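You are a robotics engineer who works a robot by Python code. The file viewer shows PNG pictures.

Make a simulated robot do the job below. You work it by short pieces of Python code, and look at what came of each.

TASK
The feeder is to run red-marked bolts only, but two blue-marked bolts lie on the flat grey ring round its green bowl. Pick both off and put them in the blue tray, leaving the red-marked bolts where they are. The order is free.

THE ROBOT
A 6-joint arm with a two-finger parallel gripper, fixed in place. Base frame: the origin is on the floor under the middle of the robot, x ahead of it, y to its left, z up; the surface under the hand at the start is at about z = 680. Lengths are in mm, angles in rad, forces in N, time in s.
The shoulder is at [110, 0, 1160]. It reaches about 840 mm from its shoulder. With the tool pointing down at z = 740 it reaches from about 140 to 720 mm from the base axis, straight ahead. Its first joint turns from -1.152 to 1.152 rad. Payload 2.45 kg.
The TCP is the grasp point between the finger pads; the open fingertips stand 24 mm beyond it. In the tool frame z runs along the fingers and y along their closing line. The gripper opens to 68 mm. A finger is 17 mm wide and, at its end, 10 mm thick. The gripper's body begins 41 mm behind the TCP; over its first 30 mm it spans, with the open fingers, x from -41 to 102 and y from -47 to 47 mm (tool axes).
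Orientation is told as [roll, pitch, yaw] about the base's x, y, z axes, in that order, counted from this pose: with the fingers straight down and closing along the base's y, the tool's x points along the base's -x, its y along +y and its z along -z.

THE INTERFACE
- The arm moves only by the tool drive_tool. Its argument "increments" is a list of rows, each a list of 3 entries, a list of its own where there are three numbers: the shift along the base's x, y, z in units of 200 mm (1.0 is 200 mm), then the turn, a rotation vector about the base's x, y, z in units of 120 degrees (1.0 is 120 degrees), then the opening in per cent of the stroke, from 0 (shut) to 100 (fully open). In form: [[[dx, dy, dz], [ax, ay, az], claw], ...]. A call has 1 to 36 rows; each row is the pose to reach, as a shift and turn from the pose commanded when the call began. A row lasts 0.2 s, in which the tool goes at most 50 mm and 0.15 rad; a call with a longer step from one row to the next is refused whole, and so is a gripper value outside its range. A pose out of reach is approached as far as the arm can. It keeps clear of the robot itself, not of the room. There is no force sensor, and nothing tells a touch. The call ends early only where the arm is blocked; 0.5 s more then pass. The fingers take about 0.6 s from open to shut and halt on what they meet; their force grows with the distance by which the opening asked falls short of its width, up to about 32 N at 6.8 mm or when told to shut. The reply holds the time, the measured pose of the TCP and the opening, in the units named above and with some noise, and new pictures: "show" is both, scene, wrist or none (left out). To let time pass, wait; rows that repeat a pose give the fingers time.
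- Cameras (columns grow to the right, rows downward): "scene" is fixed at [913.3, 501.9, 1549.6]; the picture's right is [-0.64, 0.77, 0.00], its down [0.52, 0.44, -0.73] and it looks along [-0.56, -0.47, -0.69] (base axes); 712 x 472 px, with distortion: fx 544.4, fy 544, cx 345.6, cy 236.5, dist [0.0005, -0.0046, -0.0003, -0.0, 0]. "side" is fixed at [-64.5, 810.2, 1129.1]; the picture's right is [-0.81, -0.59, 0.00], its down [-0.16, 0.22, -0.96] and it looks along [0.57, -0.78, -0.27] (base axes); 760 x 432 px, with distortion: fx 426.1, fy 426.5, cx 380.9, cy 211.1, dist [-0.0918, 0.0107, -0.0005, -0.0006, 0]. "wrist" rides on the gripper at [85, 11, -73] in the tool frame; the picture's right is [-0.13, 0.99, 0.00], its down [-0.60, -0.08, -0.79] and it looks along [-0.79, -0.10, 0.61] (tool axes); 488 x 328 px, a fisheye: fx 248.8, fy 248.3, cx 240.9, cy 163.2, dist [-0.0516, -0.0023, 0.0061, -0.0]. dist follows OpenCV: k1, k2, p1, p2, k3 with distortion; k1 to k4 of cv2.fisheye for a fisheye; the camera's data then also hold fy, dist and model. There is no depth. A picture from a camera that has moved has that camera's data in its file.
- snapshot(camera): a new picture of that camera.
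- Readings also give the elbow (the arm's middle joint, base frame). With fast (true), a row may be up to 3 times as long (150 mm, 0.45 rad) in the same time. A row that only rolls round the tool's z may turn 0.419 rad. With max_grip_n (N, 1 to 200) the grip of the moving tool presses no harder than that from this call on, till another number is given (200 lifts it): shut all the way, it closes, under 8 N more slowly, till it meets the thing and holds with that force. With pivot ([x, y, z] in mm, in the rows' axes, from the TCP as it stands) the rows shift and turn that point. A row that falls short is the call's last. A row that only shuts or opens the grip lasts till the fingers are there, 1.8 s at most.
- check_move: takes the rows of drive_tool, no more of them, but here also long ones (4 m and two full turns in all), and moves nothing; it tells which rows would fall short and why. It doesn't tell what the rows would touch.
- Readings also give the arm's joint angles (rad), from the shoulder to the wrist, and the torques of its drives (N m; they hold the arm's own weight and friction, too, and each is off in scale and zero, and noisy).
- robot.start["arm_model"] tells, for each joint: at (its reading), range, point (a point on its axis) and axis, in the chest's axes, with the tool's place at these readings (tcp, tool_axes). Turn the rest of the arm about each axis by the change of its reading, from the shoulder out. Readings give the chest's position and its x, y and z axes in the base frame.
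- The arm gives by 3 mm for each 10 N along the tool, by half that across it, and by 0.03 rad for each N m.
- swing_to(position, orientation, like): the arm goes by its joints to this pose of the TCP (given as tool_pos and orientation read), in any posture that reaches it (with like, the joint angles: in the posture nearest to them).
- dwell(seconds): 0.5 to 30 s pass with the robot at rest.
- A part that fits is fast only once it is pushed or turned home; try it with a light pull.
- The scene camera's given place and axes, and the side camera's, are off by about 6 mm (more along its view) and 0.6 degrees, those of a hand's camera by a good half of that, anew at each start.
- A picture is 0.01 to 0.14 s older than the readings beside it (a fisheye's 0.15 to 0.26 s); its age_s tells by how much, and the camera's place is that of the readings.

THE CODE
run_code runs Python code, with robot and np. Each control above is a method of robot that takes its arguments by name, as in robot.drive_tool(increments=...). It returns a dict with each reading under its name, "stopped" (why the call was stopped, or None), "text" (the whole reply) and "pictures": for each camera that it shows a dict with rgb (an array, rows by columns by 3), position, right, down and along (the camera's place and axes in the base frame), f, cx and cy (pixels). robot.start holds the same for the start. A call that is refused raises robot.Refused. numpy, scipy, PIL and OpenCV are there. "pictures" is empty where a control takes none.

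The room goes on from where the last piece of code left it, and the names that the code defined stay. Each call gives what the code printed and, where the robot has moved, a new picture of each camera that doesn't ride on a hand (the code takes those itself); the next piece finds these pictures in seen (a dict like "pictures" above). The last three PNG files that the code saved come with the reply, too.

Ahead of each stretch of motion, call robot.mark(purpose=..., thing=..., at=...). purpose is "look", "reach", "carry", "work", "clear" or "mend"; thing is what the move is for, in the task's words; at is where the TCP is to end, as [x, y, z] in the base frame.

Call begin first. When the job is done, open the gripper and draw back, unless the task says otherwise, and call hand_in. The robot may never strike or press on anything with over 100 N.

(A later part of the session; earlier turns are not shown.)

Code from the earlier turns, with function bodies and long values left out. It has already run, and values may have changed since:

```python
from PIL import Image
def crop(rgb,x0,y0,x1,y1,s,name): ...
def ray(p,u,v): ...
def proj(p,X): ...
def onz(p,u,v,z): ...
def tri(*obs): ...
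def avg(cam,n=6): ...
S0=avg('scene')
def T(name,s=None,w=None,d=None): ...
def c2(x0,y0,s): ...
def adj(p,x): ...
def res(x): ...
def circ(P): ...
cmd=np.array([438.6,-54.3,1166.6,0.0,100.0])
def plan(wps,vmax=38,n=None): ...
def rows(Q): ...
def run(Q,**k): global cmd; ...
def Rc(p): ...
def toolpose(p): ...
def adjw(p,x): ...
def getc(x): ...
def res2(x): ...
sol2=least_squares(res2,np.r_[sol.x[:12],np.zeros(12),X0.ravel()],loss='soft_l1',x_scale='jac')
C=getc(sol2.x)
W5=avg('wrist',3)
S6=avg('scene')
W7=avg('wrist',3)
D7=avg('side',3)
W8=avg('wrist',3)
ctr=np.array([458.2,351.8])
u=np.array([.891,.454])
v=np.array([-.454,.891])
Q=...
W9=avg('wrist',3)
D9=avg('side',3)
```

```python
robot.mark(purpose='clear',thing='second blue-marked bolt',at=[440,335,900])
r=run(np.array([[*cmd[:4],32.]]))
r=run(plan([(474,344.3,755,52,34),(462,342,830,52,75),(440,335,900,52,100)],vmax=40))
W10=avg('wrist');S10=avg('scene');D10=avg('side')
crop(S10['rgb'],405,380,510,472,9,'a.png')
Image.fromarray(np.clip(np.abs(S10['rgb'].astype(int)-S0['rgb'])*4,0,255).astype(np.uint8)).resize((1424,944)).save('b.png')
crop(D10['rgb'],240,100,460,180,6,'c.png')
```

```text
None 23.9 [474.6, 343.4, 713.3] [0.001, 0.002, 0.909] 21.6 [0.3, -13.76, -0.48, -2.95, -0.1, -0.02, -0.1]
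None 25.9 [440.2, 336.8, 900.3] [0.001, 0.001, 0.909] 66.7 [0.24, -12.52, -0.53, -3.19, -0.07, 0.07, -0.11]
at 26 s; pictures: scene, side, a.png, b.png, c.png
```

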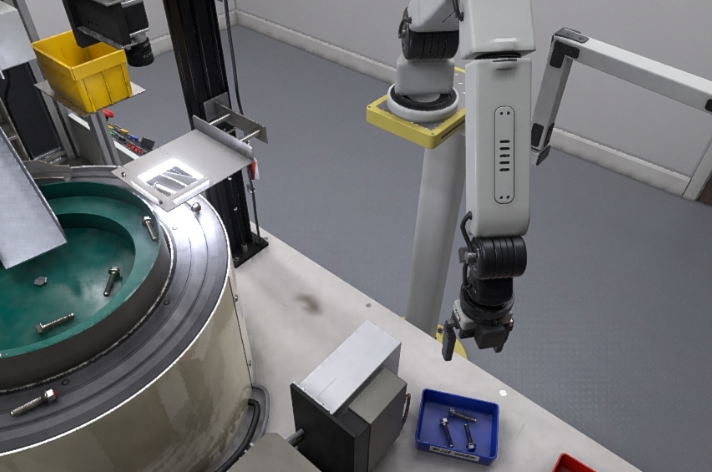

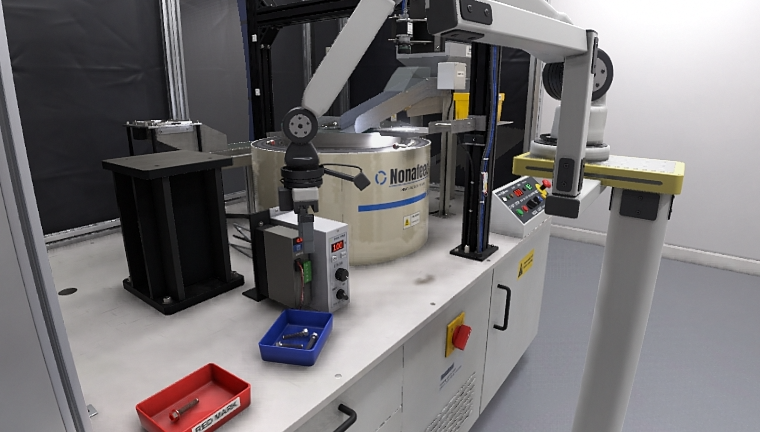

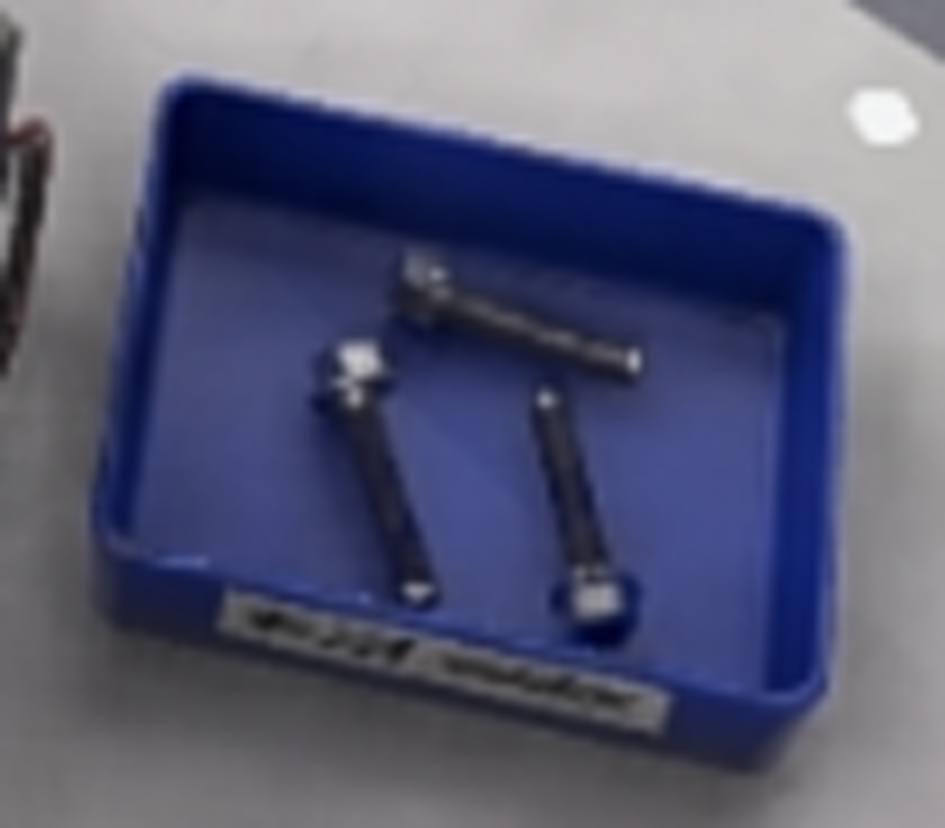

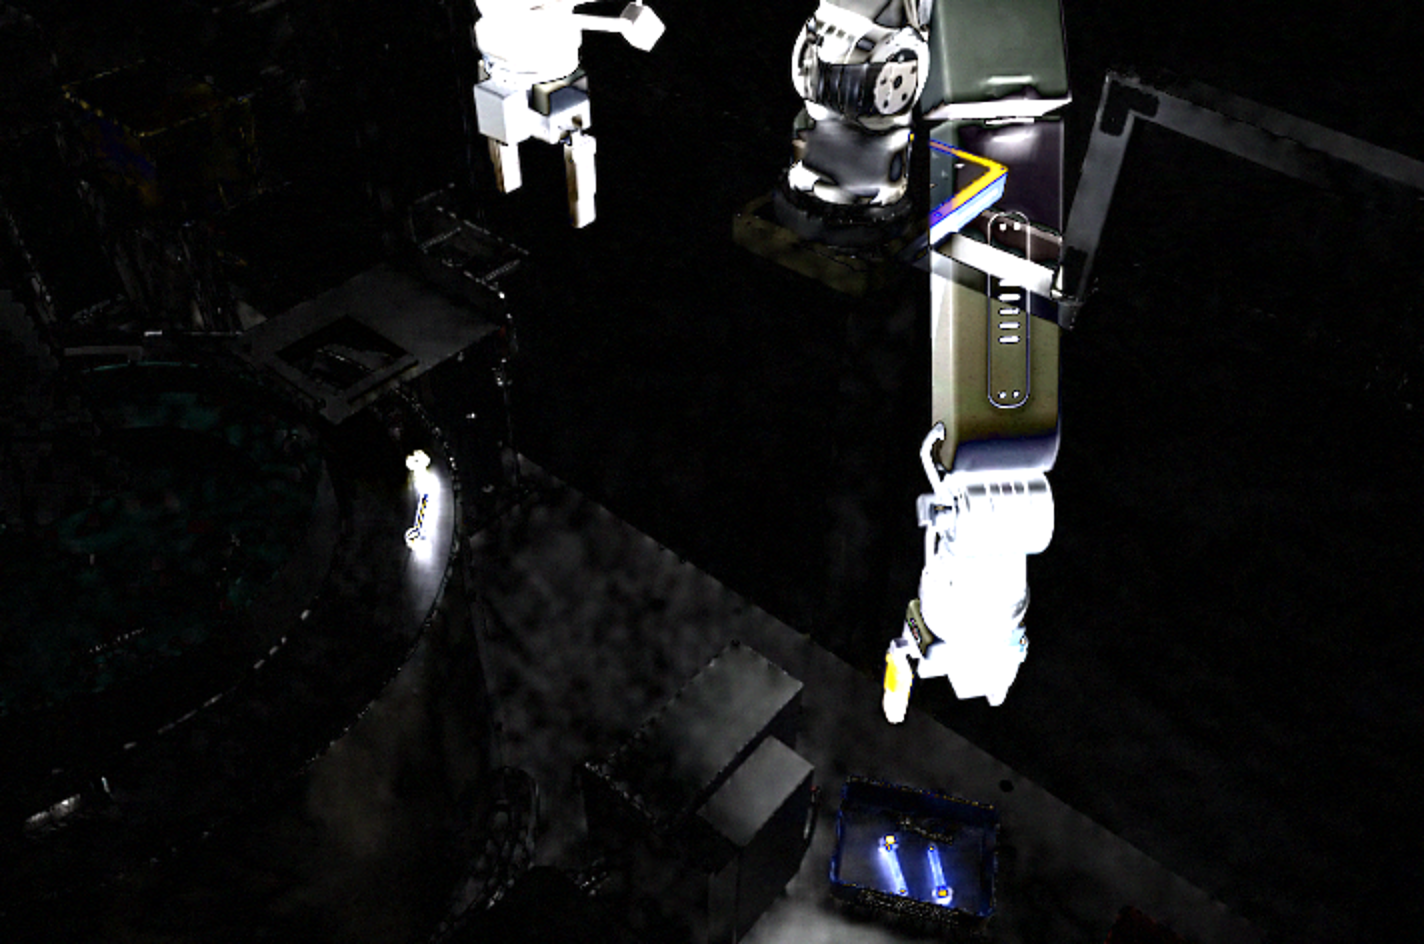

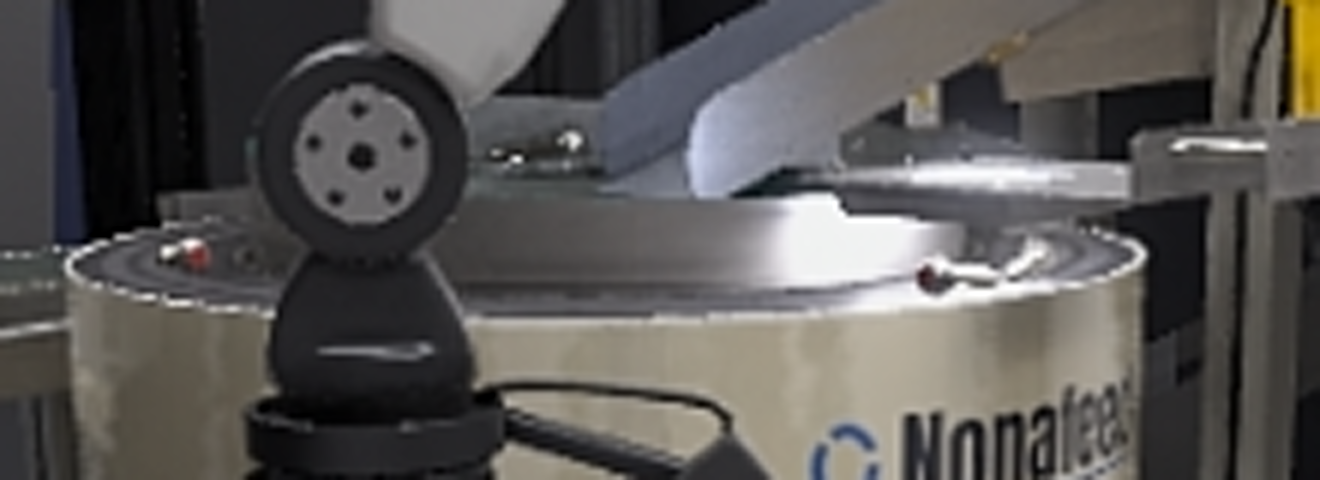

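Request:
hand_in()

```text
Handed in.
```

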